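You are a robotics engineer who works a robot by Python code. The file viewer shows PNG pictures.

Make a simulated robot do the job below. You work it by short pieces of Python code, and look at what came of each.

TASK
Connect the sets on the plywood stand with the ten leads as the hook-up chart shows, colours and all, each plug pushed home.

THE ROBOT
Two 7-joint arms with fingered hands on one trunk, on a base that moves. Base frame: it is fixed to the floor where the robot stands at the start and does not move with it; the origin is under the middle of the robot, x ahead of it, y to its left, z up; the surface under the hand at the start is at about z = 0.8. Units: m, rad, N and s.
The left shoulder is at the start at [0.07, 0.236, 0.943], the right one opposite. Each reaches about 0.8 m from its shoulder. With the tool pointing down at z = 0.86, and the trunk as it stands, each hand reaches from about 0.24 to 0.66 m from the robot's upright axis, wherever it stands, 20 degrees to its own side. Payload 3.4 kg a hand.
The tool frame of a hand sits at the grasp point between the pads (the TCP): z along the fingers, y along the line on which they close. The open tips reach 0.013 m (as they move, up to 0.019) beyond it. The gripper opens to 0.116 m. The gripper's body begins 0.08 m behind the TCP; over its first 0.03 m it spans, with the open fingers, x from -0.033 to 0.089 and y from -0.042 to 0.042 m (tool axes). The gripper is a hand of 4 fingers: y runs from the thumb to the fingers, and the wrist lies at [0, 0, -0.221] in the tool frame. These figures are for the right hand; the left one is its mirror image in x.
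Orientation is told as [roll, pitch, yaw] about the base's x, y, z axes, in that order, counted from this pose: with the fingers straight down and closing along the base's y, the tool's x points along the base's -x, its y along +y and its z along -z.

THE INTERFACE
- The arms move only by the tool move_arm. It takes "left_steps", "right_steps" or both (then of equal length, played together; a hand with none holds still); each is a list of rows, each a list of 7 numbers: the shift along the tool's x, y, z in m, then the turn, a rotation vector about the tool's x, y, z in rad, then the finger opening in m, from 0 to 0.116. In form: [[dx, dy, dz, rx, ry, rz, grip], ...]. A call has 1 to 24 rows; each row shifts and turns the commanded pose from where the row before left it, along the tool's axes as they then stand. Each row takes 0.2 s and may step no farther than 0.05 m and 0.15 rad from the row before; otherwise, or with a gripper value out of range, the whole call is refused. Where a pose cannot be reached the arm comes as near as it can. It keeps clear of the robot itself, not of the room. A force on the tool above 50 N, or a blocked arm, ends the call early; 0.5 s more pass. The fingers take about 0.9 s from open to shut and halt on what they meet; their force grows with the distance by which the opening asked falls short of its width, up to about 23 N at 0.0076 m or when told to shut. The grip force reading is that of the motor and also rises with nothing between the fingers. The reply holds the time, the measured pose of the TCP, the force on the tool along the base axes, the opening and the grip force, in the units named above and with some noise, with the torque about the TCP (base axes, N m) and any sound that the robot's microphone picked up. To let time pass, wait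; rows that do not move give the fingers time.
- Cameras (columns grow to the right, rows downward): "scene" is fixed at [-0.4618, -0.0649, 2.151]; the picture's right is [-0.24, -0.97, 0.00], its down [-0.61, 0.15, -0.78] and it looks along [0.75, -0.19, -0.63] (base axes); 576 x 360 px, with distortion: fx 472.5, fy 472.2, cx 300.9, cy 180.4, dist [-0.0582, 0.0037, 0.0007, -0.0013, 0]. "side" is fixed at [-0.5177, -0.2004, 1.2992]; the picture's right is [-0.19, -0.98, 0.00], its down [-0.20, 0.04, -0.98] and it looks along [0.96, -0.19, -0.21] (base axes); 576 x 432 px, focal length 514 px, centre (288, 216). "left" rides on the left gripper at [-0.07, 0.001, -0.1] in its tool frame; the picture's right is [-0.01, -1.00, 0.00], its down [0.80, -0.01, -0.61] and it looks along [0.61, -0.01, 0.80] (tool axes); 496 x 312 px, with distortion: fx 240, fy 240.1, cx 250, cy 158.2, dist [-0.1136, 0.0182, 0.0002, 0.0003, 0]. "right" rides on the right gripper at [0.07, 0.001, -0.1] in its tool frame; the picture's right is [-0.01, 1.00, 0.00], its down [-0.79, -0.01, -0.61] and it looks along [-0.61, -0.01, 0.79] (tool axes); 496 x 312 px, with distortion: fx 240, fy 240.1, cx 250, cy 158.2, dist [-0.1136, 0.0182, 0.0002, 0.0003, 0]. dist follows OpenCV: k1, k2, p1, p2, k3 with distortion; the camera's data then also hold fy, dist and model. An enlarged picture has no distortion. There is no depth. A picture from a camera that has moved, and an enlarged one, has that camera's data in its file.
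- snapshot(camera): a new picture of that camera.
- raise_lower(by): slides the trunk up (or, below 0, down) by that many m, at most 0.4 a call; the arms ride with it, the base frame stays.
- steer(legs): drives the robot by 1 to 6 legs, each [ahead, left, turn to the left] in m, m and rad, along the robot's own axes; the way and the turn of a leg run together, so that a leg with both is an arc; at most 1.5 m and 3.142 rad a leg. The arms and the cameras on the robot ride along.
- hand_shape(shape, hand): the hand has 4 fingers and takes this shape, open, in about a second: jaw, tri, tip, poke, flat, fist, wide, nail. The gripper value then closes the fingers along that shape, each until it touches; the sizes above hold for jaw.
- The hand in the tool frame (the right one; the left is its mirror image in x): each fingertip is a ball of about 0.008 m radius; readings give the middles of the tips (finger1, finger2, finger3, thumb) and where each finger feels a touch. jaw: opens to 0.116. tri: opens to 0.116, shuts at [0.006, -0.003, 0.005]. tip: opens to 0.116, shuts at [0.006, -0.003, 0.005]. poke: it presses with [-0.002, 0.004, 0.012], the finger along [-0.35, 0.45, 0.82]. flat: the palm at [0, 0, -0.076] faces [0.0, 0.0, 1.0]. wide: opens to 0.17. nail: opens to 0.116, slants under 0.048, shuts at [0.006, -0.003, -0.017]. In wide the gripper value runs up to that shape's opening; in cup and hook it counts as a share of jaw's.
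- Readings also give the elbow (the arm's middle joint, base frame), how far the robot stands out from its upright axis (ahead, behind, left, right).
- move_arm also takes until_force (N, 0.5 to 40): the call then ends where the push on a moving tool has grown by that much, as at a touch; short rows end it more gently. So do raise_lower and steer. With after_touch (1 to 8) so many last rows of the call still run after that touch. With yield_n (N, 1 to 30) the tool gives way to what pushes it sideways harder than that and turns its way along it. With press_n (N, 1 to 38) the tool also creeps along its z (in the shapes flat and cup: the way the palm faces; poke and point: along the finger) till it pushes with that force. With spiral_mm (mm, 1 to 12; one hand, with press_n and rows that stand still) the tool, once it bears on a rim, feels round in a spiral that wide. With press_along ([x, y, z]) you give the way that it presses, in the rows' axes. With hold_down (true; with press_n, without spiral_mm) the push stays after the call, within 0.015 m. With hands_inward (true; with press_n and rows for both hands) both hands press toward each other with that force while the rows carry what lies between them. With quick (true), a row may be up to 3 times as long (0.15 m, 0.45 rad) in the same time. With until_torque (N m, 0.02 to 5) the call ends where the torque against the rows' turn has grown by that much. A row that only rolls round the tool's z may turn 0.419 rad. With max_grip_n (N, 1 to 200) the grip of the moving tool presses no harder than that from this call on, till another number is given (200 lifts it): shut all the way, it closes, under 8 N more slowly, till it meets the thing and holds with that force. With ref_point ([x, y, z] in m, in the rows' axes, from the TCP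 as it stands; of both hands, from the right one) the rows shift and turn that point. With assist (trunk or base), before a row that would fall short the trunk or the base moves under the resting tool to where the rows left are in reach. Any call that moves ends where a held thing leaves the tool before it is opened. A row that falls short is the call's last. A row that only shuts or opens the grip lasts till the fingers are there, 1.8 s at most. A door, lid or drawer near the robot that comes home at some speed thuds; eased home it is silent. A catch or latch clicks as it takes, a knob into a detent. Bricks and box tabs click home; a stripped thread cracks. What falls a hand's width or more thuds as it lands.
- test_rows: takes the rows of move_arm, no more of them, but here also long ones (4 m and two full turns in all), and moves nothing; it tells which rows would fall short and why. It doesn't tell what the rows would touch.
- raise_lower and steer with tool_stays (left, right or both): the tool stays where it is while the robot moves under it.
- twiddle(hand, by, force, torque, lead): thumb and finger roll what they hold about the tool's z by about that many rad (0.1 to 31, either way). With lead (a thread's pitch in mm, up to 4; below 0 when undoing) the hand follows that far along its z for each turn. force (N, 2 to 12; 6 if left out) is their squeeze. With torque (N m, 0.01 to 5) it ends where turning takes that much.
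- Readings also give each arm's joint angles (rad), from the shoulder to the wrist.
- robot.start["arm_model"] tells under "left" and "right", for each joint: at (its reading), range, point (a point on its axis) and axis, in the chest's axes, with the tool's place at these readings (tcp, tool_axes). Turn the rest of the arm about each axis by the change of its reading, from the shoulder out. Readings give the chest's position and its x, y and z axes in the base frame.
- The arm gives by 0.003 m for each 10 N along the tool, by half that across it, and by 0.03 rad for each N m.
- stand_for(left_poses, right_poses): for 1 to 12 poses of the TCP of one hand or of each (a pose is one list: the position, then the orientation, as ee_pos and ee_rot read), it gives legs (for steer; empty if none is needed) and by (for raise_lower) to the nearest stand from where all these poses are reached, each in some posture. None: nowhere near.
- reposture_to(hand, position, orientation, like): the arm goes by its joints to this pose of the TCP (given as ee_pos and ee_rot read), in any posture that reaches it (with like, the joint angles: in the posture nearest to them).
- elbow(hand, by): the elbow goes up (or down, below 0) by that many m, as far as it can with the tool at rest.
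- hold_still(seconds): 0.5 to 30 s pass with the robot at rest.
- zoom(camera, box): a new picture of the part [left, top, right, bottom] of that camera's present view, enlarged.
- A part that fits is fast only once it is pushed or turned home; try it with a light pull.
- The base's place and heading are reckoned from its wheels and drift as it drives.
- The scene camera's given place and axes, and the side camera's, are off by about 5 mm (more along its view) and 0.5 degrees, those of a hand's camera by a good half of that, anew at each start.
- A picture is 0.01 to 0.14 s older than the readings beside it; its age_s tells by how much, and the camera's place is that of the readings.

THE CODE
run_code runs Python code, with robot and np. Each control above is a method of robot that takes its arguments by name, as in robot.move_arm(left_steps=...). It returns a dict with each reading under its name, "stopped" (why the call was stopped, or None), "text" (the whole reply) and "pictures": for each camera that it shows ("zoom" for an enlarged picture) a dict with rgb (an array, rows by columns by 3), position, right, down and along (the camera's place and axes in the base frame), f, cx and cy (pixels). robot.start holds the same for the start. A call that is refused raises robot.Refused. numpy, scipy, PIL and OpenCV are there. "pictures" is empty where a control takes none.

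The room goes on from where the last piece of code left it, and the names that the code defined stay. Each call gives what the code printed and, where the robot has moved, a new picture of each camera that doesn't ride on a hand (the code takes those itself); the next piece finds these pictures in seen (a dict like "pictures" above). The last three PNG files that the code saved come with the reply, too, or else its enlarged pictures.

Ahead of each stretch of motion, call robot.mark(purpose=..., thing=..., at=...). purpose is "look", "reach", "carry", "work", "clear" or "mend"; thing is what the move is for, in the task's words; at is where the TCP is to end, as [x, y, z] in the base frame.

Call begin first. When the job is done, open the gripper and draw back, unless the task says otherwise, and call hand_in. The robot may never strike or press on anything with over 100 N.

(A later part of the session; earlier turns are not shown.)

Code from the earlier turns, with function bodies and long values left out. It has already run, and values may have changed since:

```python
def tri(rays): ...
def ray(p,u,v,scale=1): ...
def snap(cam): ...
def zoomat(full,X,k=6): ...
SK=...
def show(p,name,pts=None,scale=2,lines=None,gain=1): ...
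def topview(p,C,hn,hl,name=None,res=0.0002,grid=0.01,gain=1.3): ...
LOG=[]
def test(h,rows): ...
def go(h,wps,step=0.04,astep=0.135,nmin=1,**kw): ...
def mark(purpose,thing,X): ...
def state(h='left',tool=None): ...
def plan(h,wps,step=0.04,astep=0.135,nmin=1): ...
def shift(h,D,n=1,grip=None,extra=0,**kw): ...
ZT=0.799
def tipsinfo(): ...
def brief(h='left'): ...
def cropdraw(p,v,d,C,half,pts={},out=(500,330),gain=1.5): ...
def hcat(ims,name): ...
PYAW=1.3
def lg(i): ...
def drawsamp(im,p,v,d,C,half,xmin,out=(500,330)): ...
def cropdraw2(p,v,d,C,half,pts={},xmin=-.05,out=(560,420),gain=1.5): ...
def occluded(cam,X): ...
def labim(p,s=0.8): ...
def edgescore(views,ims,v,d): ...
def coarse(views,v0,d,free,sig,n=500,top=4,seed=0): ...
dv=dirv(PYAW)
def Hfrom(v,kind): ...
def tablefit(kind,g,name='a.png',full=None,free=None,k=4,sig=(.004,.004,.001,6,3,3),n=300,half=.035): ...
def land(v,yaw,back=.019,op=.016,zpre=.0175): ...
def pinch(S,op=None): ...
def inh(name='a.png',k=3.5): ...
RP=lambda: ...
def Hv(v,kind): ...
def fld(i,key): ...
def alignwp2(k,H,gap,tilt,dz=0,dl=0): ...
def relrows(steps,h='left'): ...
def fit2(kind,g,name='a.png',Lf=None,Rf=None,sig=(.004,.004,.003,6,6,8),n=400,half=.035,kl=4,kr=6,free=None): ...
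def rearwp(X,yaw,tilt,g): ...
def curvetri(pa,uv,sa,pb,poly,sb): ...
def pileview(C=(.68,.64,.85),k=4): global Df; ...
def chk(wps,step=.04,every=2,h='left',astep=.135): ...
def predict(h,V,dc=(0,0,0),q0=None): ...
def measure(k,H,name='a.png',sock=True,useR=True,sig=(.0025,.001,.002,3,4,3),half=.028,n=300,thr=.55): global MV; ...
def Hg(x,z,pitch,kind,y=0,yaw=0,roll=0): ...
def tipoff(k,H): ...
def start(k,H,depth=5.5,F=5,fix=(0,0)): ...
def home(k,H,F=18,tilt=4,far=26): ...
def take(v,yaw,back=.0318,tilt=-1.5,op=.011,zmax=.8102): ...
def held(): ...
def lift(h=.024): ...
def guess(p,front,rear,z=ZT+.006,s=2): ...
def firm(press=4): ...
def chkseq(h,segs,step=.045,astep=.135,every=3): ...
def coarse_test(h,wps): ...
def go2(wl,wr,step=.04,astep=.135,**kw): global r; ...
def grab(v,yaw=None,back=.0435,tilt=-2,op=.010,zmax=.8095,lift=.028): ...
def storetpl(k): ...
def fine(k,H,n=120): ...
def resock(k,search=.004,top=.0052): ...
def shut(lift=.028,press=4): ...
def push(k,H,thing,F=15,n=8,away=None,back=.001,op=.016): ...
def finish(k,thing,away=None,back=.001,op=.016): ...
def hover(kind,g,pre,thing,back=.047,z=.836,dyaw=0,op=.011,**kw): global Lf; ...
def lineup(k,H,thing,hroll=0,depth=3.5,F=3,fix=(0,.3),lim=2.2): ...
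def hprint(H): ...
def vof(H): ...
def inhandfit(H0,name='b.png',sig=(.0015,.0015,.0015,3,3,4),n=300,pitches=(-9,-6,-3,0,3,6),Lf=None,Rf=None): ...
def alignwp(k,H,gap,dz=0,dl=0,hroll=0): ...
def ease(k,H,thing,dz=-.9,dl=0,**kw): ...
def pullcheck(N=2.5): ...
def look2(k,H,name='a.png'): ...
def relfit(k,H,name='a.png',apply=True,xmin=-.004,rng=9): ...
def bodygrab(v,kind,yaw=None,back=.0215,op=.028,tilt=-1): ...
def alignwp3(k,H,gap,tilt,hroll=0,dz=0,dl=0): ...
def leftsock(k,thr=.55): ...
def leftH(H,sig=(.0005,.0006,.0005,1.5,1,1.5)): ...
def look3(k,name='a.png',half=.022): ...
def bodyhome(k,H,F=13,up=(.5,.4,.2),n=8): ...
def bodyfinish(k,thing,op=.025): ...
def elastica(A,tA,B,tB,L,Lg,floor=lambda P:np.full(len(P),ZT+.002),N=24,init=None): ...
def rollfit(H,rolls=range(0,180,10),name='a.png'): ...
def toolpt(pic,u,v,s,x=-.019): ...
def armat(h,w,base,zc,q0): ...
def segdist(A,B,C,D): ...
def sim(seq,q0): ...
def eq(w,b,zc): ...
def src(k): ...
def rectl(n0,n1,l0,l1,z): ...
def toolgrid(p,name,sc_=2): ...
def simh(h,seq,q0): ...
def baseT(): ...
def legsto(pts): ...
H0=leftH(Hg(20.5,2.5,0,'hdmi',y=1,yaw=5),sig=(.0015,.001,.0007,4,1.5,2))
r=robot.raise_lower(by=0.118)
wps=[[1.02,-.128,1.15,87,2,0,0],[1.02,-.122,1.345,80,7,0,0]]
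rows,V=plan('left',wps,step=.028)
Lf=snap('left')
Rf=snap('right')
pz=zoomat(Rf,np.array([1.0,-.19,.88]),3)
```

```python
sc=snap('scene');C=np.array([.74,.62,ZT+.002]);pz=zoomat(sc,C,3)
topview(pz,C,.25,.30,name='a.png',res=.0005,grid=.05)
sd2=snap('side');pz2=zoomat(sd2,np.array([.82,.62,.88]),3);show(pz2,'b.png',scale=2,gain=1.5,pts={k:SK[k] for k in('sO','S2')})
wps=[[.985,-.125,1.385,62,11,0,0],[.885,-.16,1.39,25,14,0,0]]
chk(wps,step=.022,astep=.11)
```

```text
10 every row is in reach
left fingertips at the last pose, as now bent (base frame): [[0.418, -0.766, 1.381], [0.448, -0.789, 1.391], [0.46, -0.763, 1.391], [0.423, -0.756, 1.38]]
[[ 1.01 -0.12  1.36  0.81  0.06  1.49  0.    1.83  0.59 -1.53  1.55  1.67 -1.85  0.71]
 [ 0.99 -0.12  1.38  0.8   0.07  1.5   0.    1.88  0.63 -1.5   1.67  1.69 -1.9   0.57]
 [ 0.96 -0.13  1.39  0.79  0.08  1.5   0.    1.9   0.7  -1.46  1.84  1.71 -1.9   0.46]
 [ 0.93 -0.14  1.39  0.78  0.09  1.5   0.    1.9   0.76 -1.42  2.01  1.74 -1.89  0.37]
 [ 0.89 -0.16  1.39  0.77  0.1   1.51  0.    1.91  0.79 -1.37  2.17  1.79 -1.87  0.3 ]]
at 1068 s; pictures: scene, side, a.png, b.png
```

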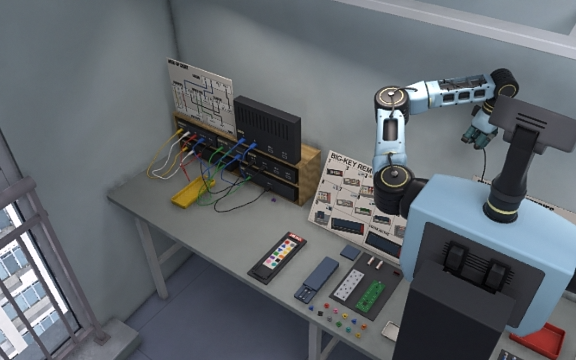

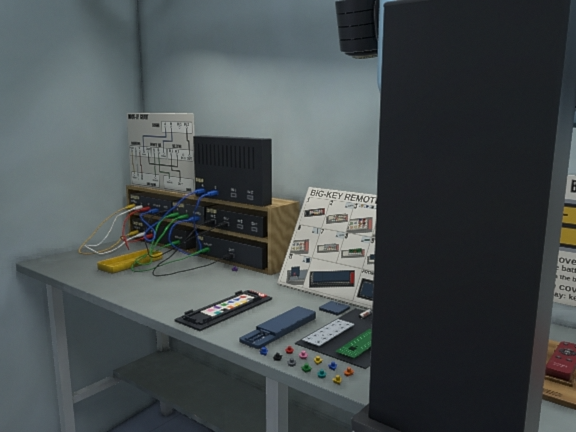

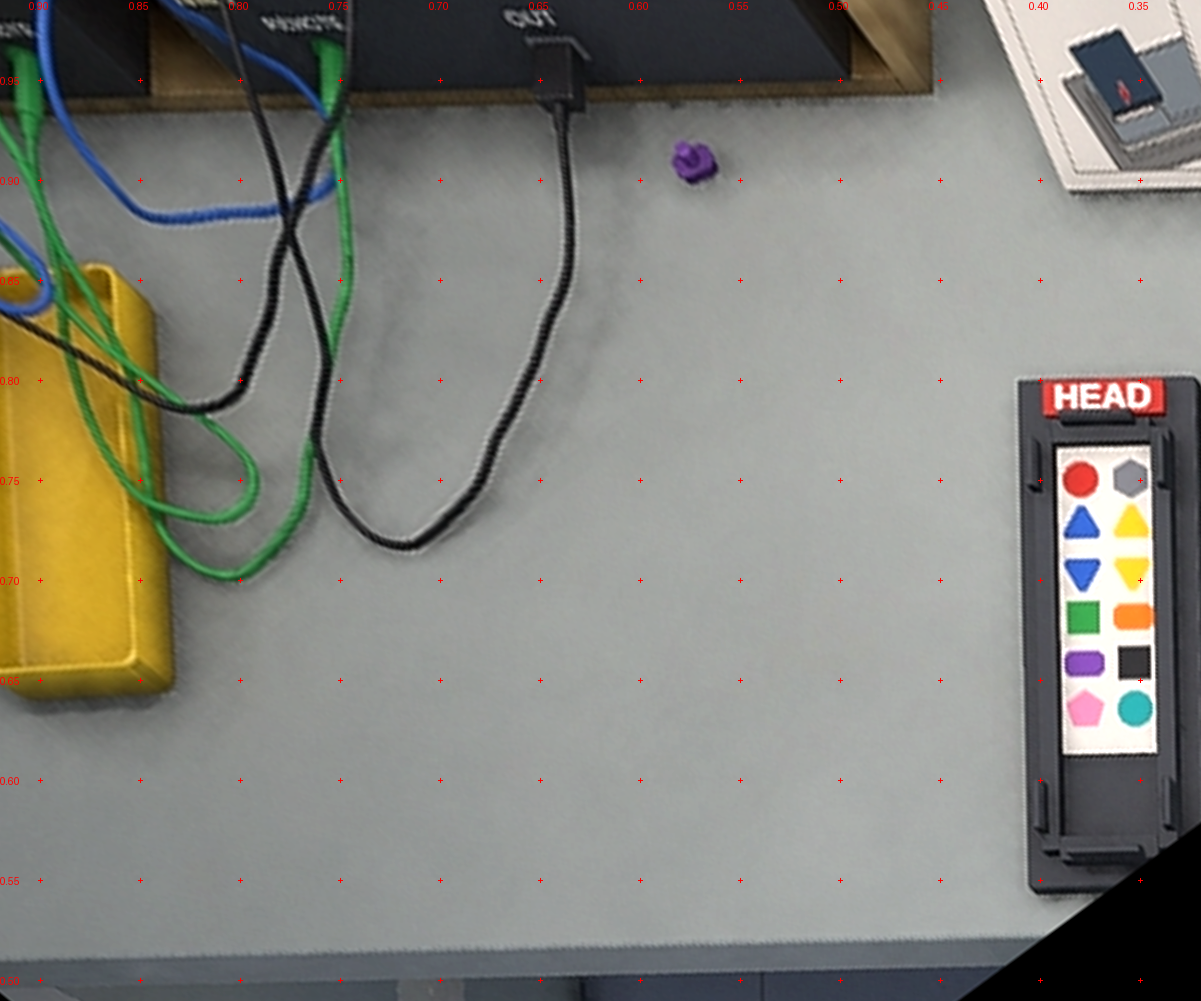

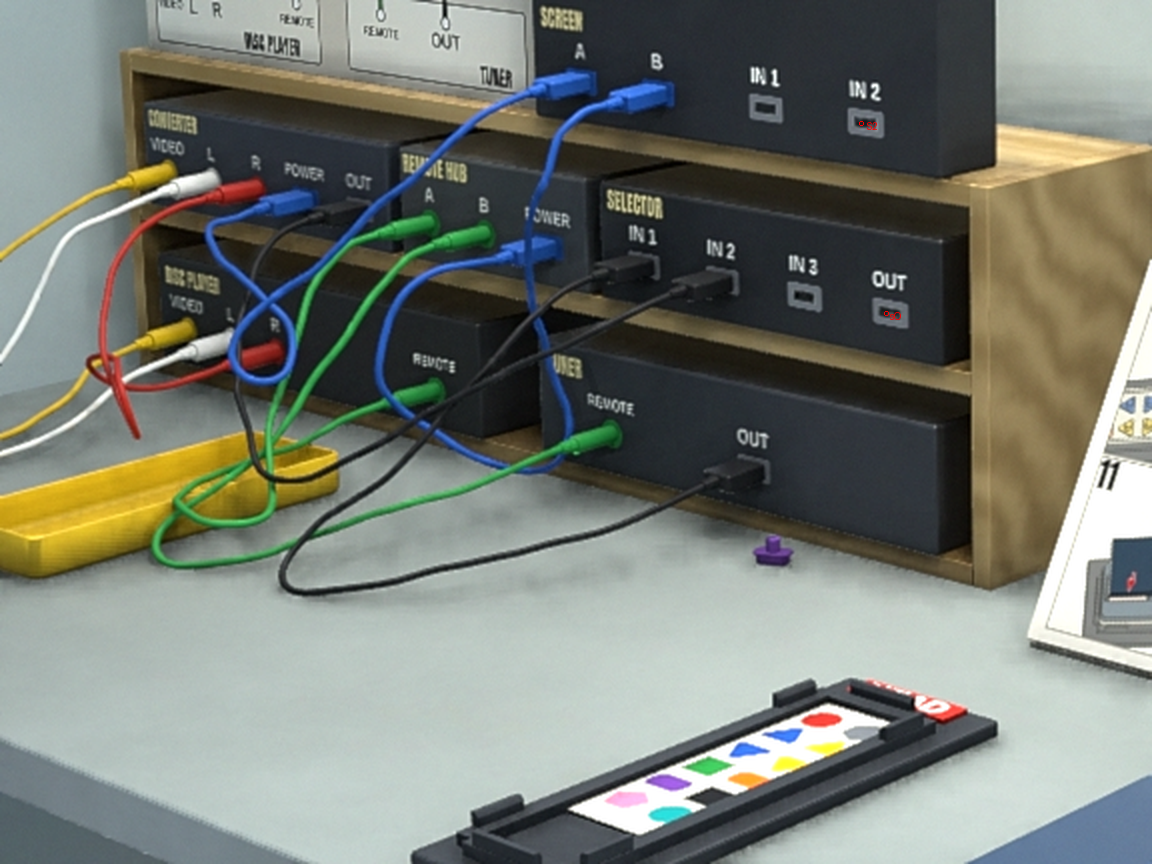

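```python
wps=[[.985,-.125,1.385,60,11,0,0],[.91,-.14,1.392,15,14,0,0],[.85,-.15,1.39,-28,14,0,0]]
chk(wps,step=.022,astep=.11)
```

```text
19 every row is in reach
left fingertips at the last pose, as now bent (base frame): [[0.425, -0.708, 1.381], [0.425, -0.745, 1.391], [0.453, -0.739, 1.391], [0.437, -0.706, 1.38]]
[[ 1.01 -0.12  1.35  0.81  0.06  1.49  0.    1.83  0.6  -1.53  1.55  1.67 -1.85  0.71]
 [ 0.99 -0.12  1.38  0.8   0.07  1.5   0.    1.88  0.63 -1.5   1.66  1.69 -1.9   0.57]
 [ 0.97 -0.13  1.39  0.79  0.08  1.5   0.    1.89  0.69 -1.47  1.8   1.7  -1.9   0.44]
 [ 0.95 -0.13  1.39  0.78  0.09  1.5   0.    1.9   0.75 -1.44  1.93  1.71 -1.89  0.31]
 [ 0.93 -0.13  1.39  0.77  0.11  1.5   0.    1.9   0.81 -1.4   2.05  1.73 -1.86  0.16]
 [ 0.91 -0.14  1.39  0.76  0.12  1.5   0.    1.89  0.87 -1.35  2.16  1.76 -1.84  0.01]
 [ 0.9  -0.14  1.39  0.75  0.13  1.49  0.    1.88  0.93 -1.31  2.24  1.79 -1.81 -0.17]
 [ 0.88 -0.15  1.39  0.73  0.14  1.49  0.    1.86  1.   -1.26  2.3   1.84 -1.78 -0.36]
 [ 0.86 -0.15  1.39  0.72  0.15  1.48  0.    1.84  1.05 -1.22  2.36  1.89 -1.75 -0.57]
 [ 0.85 -0.15  1.39  0.71  0.16  1.48  0.    1.82  1.1  -1.18  2.39  1.92 -1.72 -0.72]]
at 1068 s; pictures: scene, side
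```

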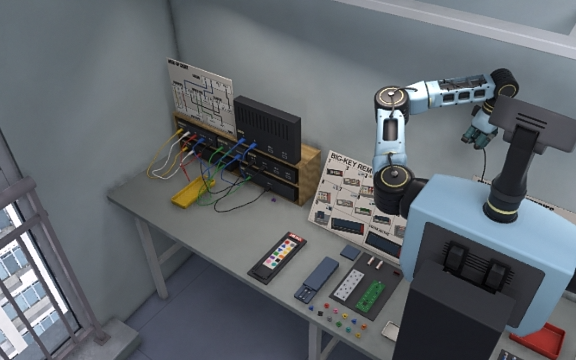

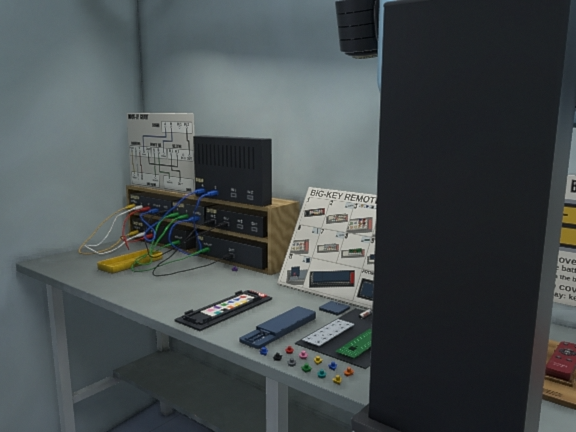

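```python
go('left',wps,step=.022,astep=.11);tipsinfo()
Lf=snap('left');show(Lf,'a.png',scale=2,gain=1.3)
Rf=snap('right');show(Rf,'b.png',scale=2,gain=1.3,pts={z:[.79,-.12,z] for z in(.8,.85,.9,.95)})
```

```text
t1072.5 [ 0.8484 -0.1544  1.3895] [-28.1  14.1   0. ] F [-0.4 -0.3 -0.1] mean  gap 0.0 gf 21.8 elb [0.7  0.16 1.49] stop:  ['stops so far: 1, the hardest at 65 N']
   tips [[-0.0195, 0.0068, -0.017], [0.0188, 0.0155, -0.0179], [0.0188, -0.0135, -0.0183], [-0.0195, -0.0051, -0.0161]] touch [None, [0.0183, 0.0093, -0.0177], [0.0206, -0.0096, -0.0178], None]
at 1074 s; pictures: scene, side, a.png, b.png
```

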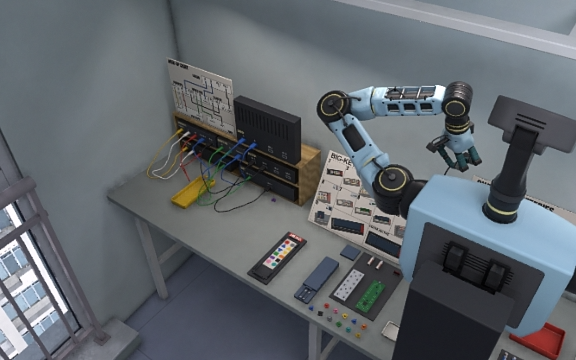

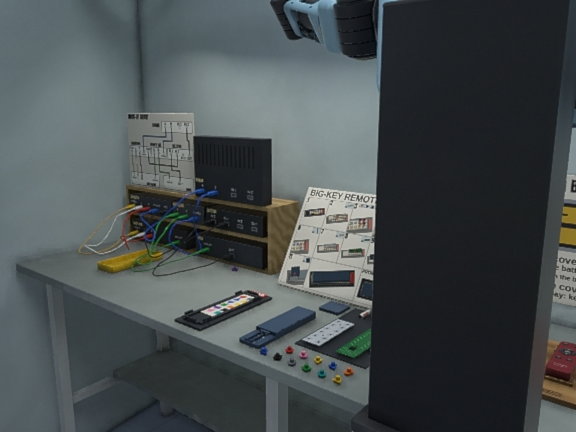

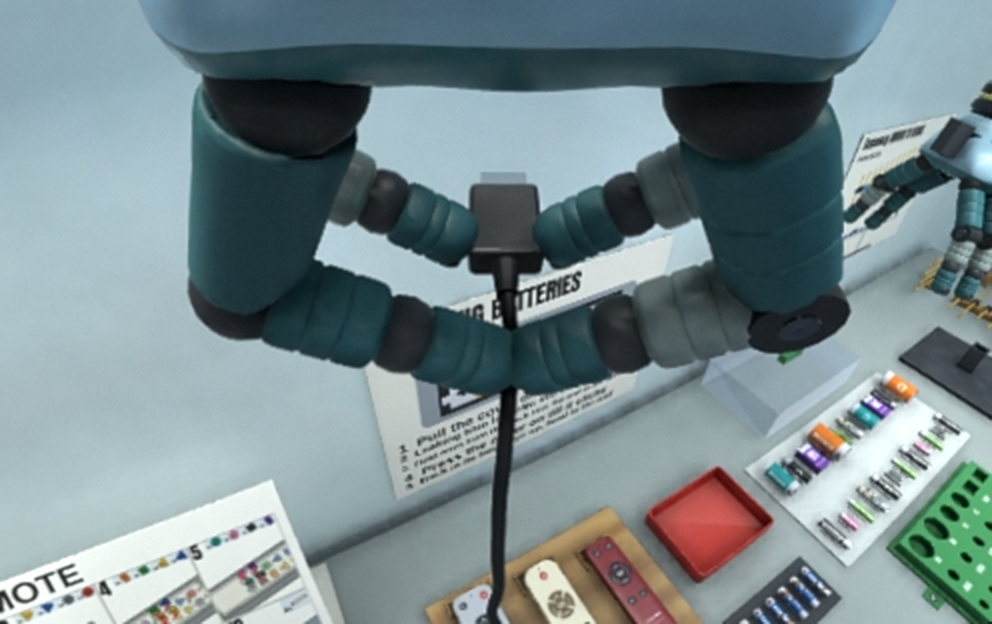

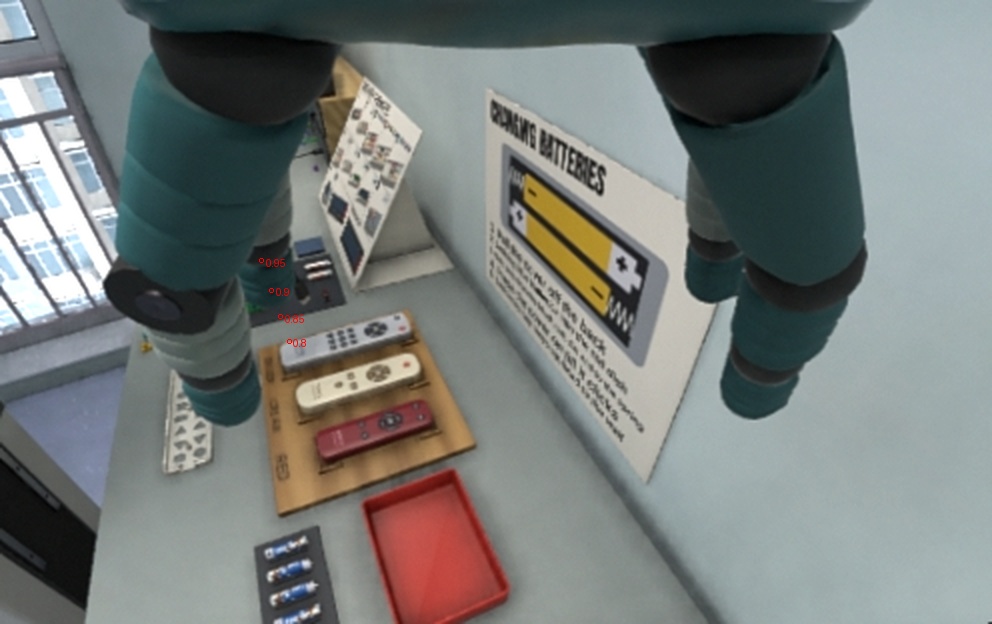

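```python
mark('carry','black lead',SK['sO']-dv*.02)
r=robot.steer(legs=legsto([(.315,-.18),(.32,.46)]));LOG.append(r['text']);print(r['stopped']);print([l for l in r['text'].split('\n') if 'heard' in l or 'stops' in l])
print(baseT(),state('left'),state('right'));tipsinfo()
Lf=snap('left');show(Lf,'a.png',scale=2,gain=1.3,pts={k:SK[k] for k in('sO','S2','s3')})
Rf=snap('right');show(Rf,'b.png',scale=2,gain=1.3,pts={k:SK[k] for k in('sO','S2','s3')})
```

```text
None
['stops so far: 1, the hardest at 65 N']
(array([0.33  , 0.4678]), -48.70141258611997) (array([0.6687, 0.6263, 1.3891]), array([-28.5001,  13.9317,   0.099 ])) (array([0.7253, 0.1373, 1.2245]), array([67.1217, 14.0378, -0.3891]))
   tips [[-0.0195, 0.0068, -0.017], [0.0188, 0.0155, -0.0179], [0.0188, -0.0135, -0.0183], [-0.0195, -0.0051, -0.0161]] touch [None, [0.0186, 0.0099, -0.0177], [0.0199, -0.01, -0.0176], None]
at 1088 s; pictures: scene, side, a.png, b.png
```

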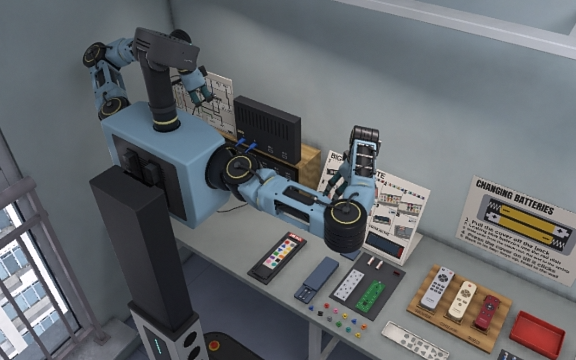

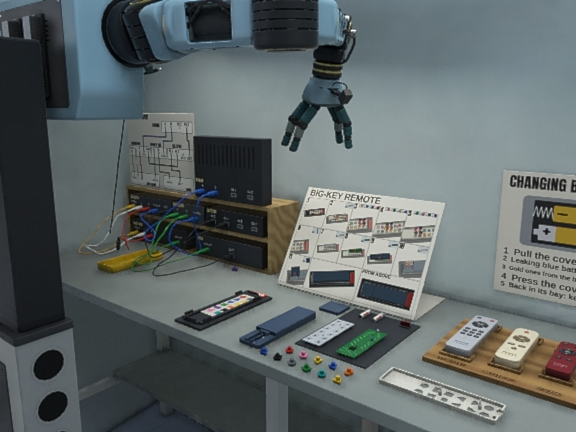

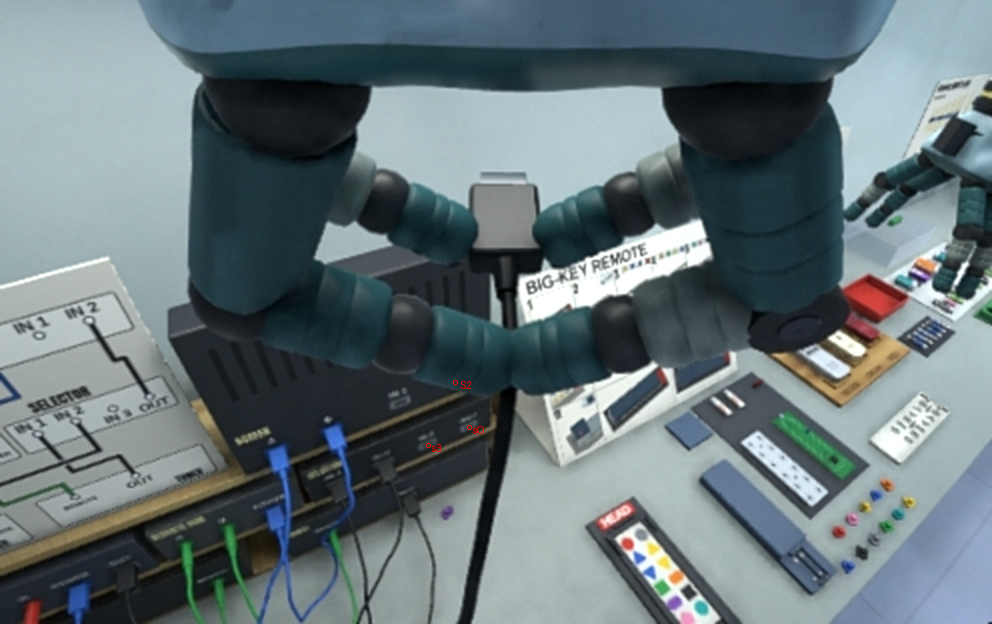

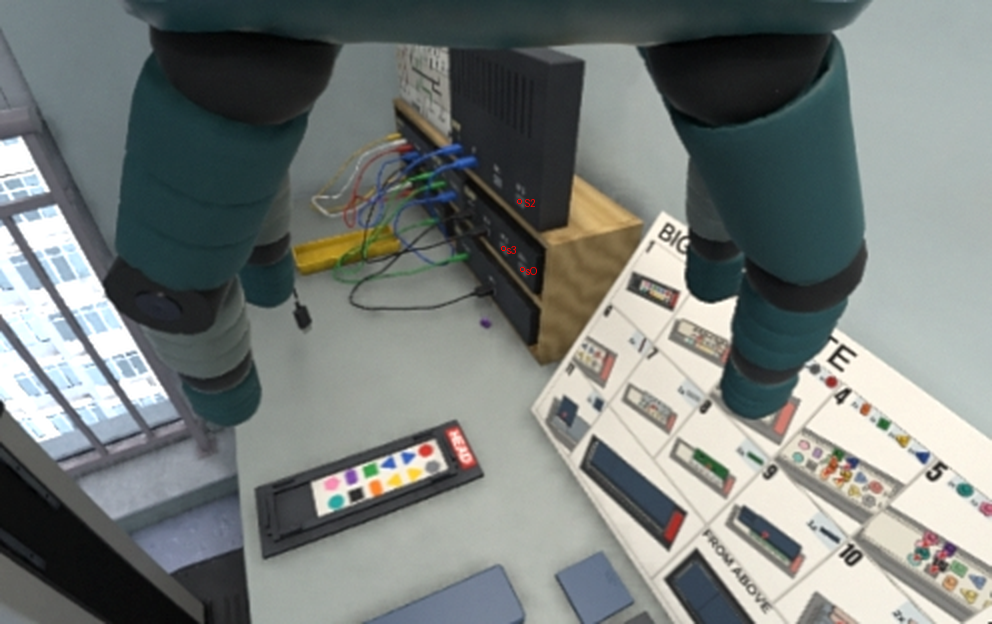

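```python
Rf=snap('right');sd=snap('side')
X=tri([ray(Rf,303,320,2),ray(sd,118,243,1)]);print(X)
X=X[0] if isinstance(X,tuple) else X
ims=[]
for i in range(2):
    pr=zoomat(Rf,X,6);ps=zoomat(sd,X,6)
    ims+= [cropdraw(pr,None,None,X,.05,{'x':X},(400,400),1.6),cropdraw(ps,None,None,X,.05,{'x':X},(400,400),1.6)]
hcat(ims,'a.png')
```

```text
(array([0.6121, 0.6616, 0.8931]), [0.05646105327052475, 0.0564610532705247])
at 1093 s; pictures: a.png
```

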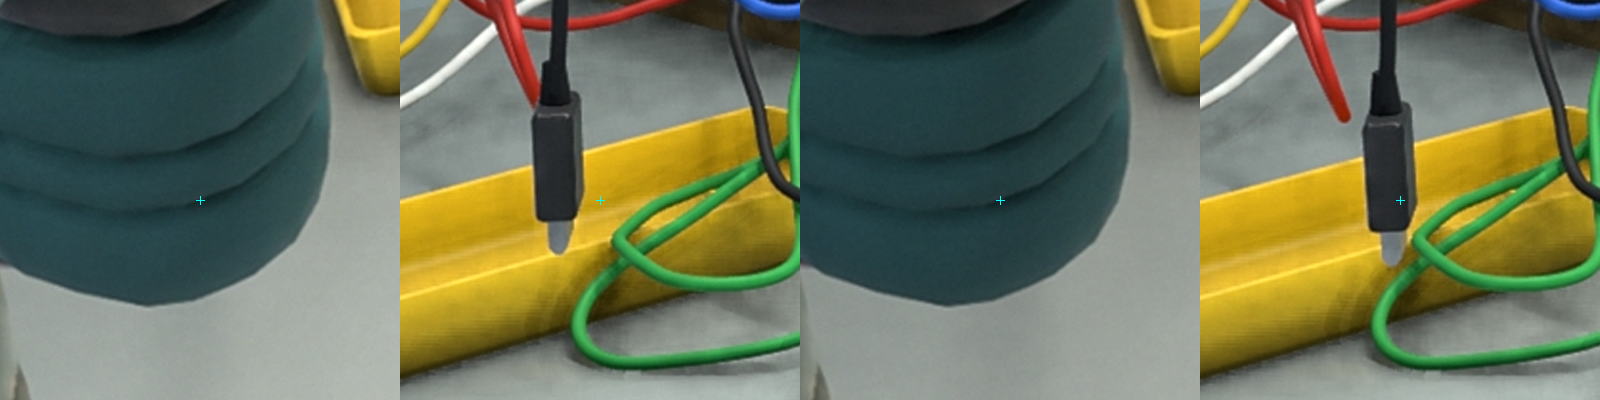

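```python
wps=[[.662,.632,1.335,-28,13,0,0],[.683,.62,1.30,-28,11,0,0],[.735,.59,1.255,-25,8,0,0],[.80,.548,1.195,-15,4,0,0]]
rows,V=plan('left',wps,step=.016);print(len(rows),test('left',rows)[:30])
go('left',wps,step=.016);tipsinfo()
Rf=snap('right');show(Rf,'b.png',scale=2,gain=1.3)
sd=snap('side');show(zoomat(sd,np.array([.7,.6,.9]),2.5),'a.png',scale=2,gain=1.5)
```

```text
18 every row is in reach
left fin
t1098.7 [0.8007 0.548  1.1955] [-15.    3.9  -0. ] F [-0.6  0.  -0.4] mean  gap 0.0 gf 22.0 elb [0.63 0.84 1.43] stop:  ['stops so far: 1, the hardest at 65 N']
   tips [[-0.0195, 0.0068, -0.017], [0.0188, 0.0155, -0.0179], [0.0188, -0.0135, -0.0183], [-0.0195, -0.0051, -0.0161]] touch [None, [0.0174, 0.0102, -0.0178], [0.0185, -0.0098, -0.0183], None]
at 1099 s; pictures: scene, side, b.png, a.png
```

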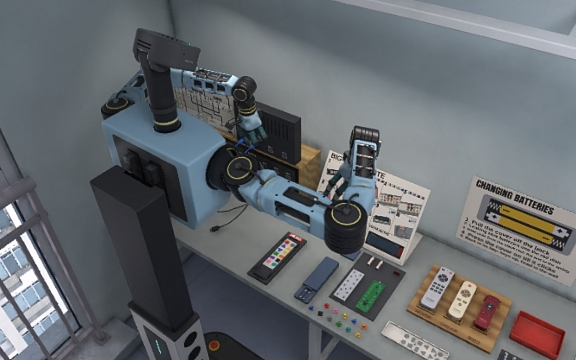

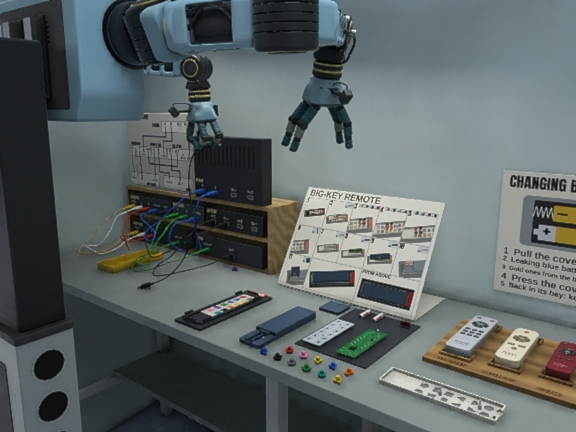

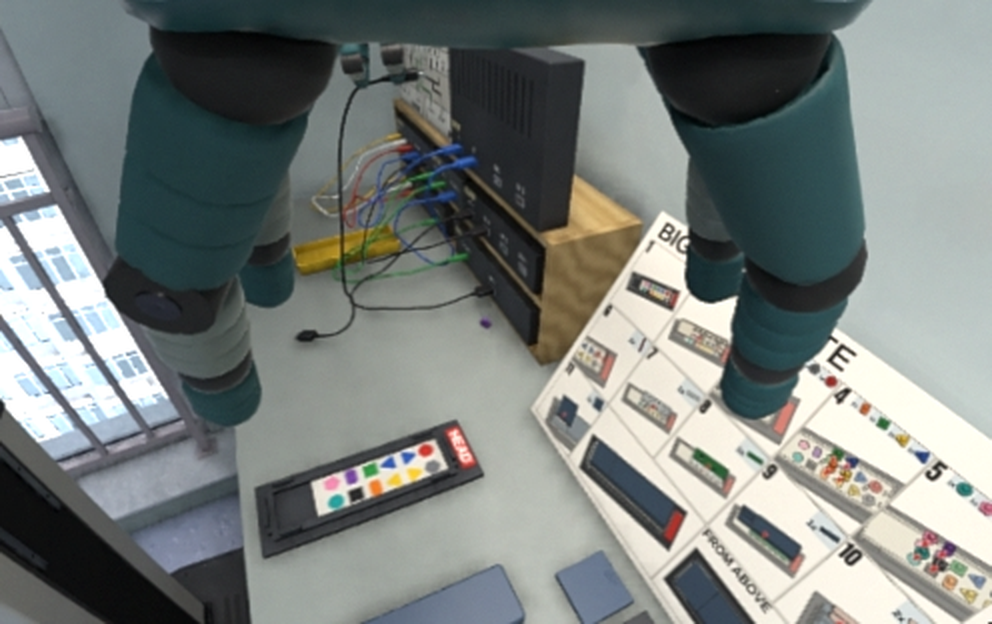

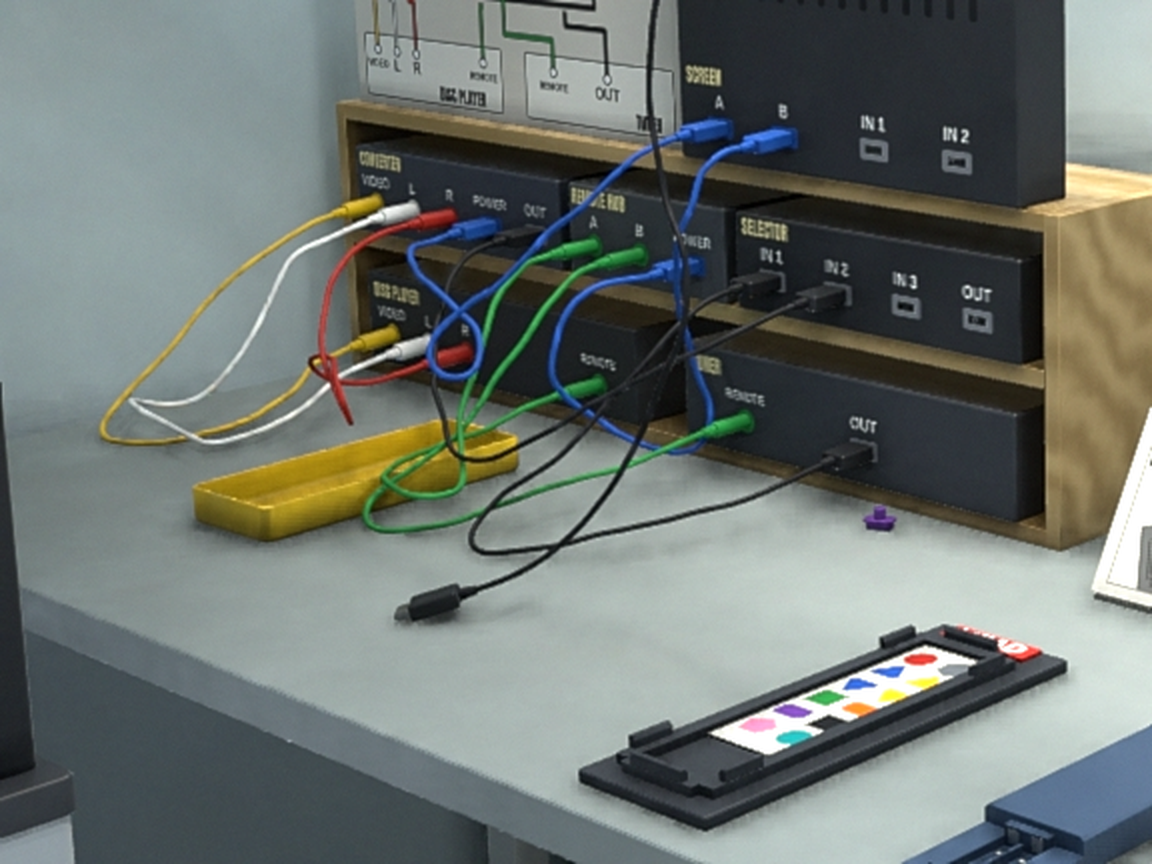

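```python
r=robot.raise_lower(by=-0.16);LOG.append(r['text']);brief('left');tipsinfo()
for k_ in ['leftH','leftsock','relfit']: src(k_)
Lf=snap('left');Rf=snap('right');show(Lf,'a.png',scale=2,gain=1.3,pts={k:SK[k] for k in('sO','S2','s3')});show(Rf,'c.png',scale=2,gain=1.3,pts={k:SK[k] for k in('sO','S2','s3')})
H=inhandfit(Hg(20,3.2,2.7,'hdmi',y=-.8,yaw=1.3),name='b.png',Lf=Lf,Rf=Rf)
```

```text
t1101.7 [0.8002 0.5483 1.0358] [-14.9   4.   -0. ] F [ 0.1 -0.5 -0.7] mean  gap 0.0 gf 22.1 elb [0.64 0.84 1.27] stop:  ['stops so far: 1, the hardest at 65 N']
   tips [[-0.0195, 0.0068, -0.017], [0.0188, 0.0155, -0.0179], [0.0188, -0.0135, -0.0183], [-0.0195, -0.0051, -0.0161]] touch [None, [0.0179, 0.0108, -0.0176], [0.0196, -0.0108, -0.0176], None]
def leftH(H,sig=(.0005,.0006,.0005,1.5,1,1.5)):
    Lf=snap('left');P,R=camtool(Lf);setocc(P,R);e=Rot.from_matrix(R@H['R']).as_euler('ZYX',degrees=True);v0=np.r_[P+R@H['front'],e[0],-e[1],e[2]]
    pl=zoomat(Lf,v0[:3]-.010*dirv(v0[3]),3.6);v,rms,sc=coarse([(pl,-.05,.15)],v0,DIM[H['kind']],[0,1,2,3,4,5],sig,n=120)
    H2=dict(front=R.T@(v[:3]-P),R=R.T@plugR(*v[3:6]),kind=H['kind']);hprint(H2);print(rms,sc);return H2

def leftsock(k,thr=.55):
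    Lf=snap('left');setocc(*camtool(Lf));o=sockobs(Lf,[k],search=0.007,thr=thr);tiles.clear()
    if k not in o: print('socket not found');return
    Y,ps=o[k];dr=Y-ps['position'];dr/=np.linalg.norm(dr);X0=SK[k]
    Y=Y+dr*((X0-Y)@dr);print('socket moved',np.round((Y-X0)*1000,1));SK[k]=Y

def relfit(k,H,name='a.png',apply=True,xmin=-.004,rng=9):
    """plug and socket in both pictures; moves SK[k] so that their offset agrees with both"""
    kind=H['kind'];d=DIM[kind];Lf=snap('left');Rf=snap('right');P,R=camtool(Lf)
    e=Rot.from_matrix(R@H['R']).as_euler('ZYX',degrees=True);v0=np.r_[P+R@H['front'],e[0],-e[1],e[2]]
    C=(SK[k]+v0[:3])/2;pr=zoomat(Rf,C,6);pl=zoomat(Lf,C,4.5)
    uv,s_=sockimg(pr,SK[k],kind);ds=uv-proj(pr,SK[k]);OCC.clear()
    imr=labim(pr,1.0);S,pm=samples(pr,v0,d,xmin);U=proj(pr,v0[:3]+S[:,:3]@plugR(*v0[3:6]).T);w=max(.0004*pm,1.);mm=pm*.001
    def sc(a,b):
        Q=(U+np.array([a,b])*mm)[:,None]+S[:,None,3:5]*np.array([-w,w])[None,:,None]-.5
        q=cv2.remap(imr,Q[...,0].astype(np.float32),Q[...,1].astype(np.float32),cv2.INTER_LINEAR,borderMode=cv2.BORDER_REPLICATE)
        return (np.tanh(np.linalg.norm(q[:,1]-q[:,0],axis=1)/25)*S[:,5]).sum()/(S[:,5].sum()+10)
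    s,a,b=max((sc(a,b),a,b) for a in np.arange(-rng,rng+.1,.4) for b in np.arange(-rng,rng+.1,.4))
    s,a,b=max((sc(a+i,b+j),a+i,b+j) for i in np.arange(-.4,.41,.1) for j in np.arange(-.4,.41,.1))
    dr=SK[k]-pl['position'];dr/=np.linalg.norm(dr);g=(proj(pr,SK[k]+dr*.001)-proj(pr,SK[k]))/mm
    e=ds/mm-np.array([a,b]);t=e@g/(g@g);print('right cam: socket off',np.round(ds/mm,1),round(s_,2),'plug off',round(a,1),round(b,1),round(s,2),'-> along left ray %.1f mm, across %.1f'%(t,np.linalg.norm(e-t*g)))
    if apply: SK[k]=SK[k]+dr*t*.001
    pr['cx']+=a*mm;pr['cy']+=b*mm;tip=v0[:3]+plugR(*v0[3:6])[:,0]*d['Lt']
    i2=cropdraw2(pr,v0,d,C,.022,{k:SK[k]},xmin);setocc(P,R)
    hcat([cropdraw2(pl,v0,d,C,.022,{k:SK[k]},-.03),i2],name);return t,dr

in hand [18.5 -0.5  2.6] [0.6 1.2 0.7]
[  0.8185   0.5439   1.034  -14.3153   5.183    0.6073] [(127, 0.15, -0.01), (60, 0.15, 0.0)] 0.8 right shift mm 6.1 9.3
at 1109 s; pictures: scene, side, a.png, c.png, b.png
```

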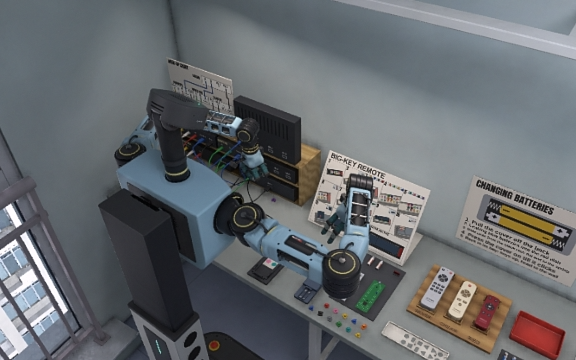

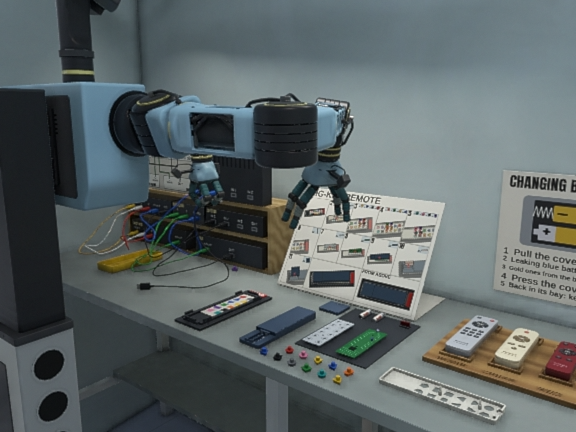

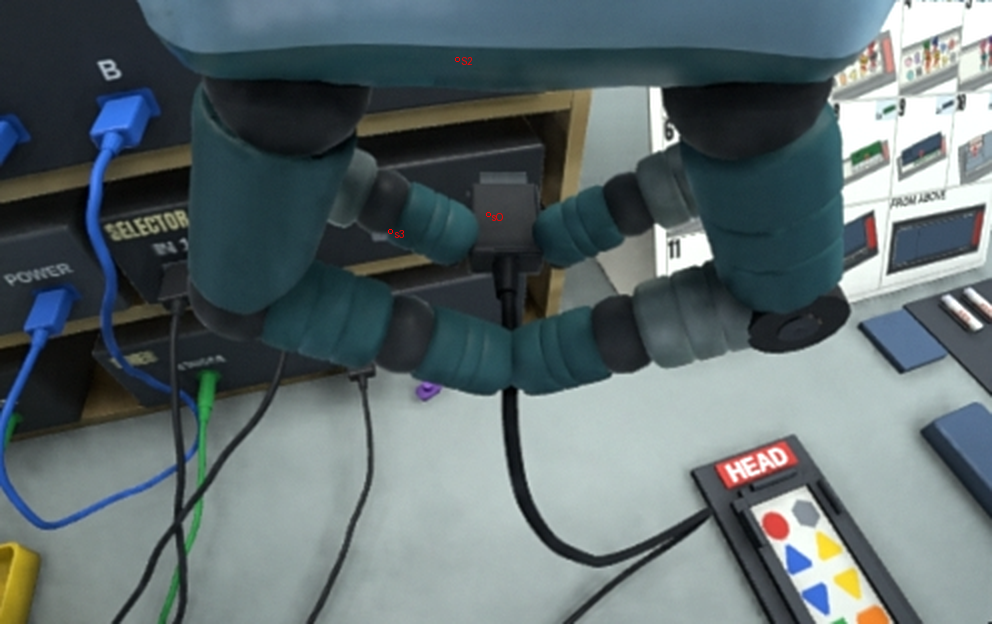

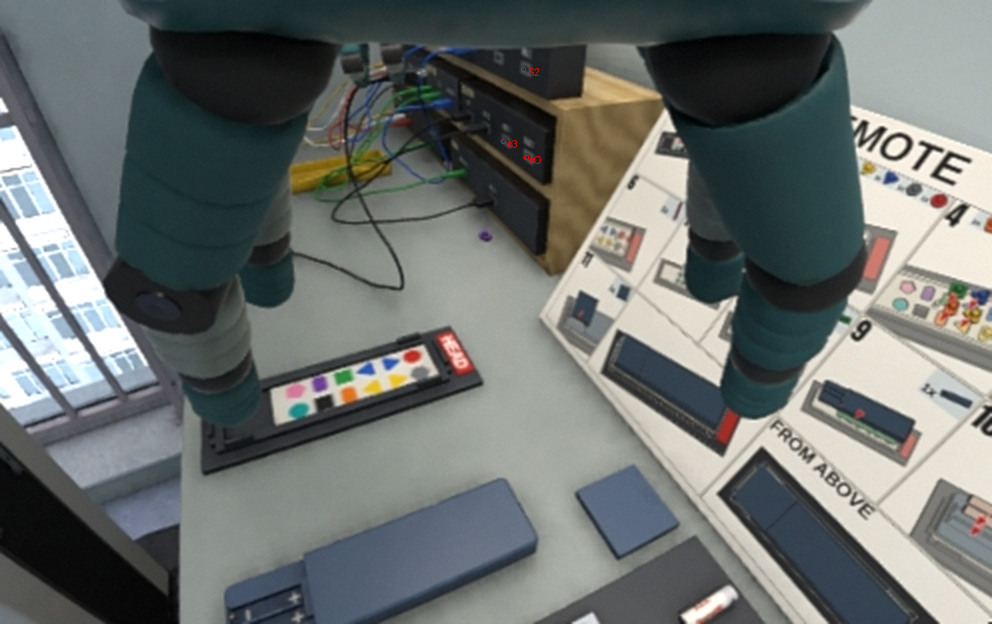

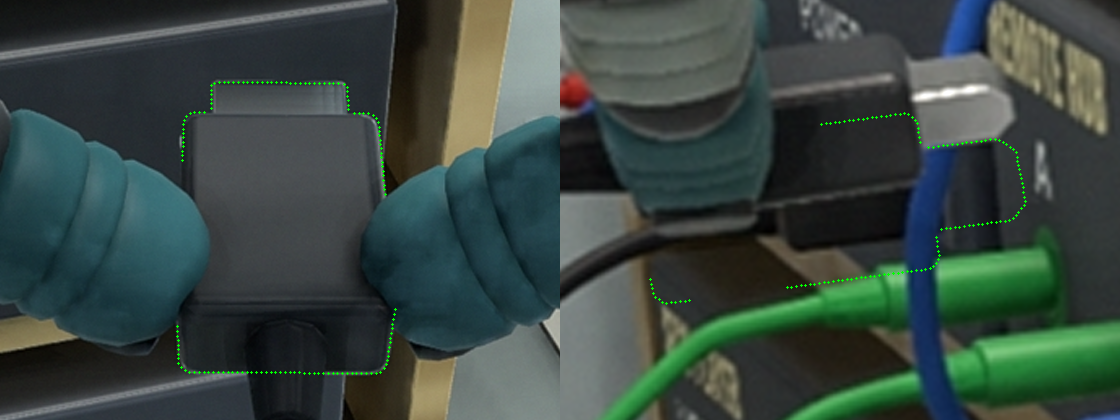

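```python
H=leftH(Hg(19,3.0,2.0,'hdmi',y=-.7,yaw=1.0))
k='sO';w=alignwp3(k,H,.03,4,0,dz=.003);print(np.round(w,4),PYAW,dv)
go('left',[[.845,.53,.985,-6,4,0,0],w],step=.02,astep=.07);tipsinfo()
leftsock(k);H=leftH(H)
t,dr=relfit(k,H,apply=False,rng=12)
Lf=snap('left');Rf=snap('right');show(Lf,'b.png',scale=2,gain=1.3,pts={k:SK[k]});show(Rf,'c.png',scale=2,gain=1.3,pts={k:SK[k]})
```

```text
in hand [18.9 -0.5  2.8] [0.4 2.2 0.3]
[(124, 0.09, -0.01)] 0.4
[0.8803 0.5172 0.9376 0.8556 4.     0.     0.    ] 1.3 [0.9997 0.0227 0.    ]
t1116.3 [0.8807 0.5185 0.9383] [ 0.6  4.  -0.3] F [ 0.1 -0.6  0.8] mean  gap 0.0 gf 21.8 elb [0.66 0.76 1.22] stop:  ['stops so far: 1, the hardest at 65 N']
   tips [[-0.0195, 0.0068, -0.017], [0.0188, 0.0155, -0.0179], [0.0188, -0.0135, -0.0183], [-0.0195, -0.0051, -0.0161]] touch [None, [0.019, 0.0093, -0.0182], [0.0196, -0.0099, -0.018], None]
socket moved [0.4 0.4 0.7]
in hand [19.4 -0.6  3.1] [0.5 2.1 0.2]
[(126, 0.05, -0.01)] 0.52
right cam: socket off [ 2.5 -0.6] 0.86 plug off 6.5 11.7 0.38 -> along left ray -10.1 mm, across 9.6
at 1116 s; pictures: scene, side, a.png, b.png, c.png
```

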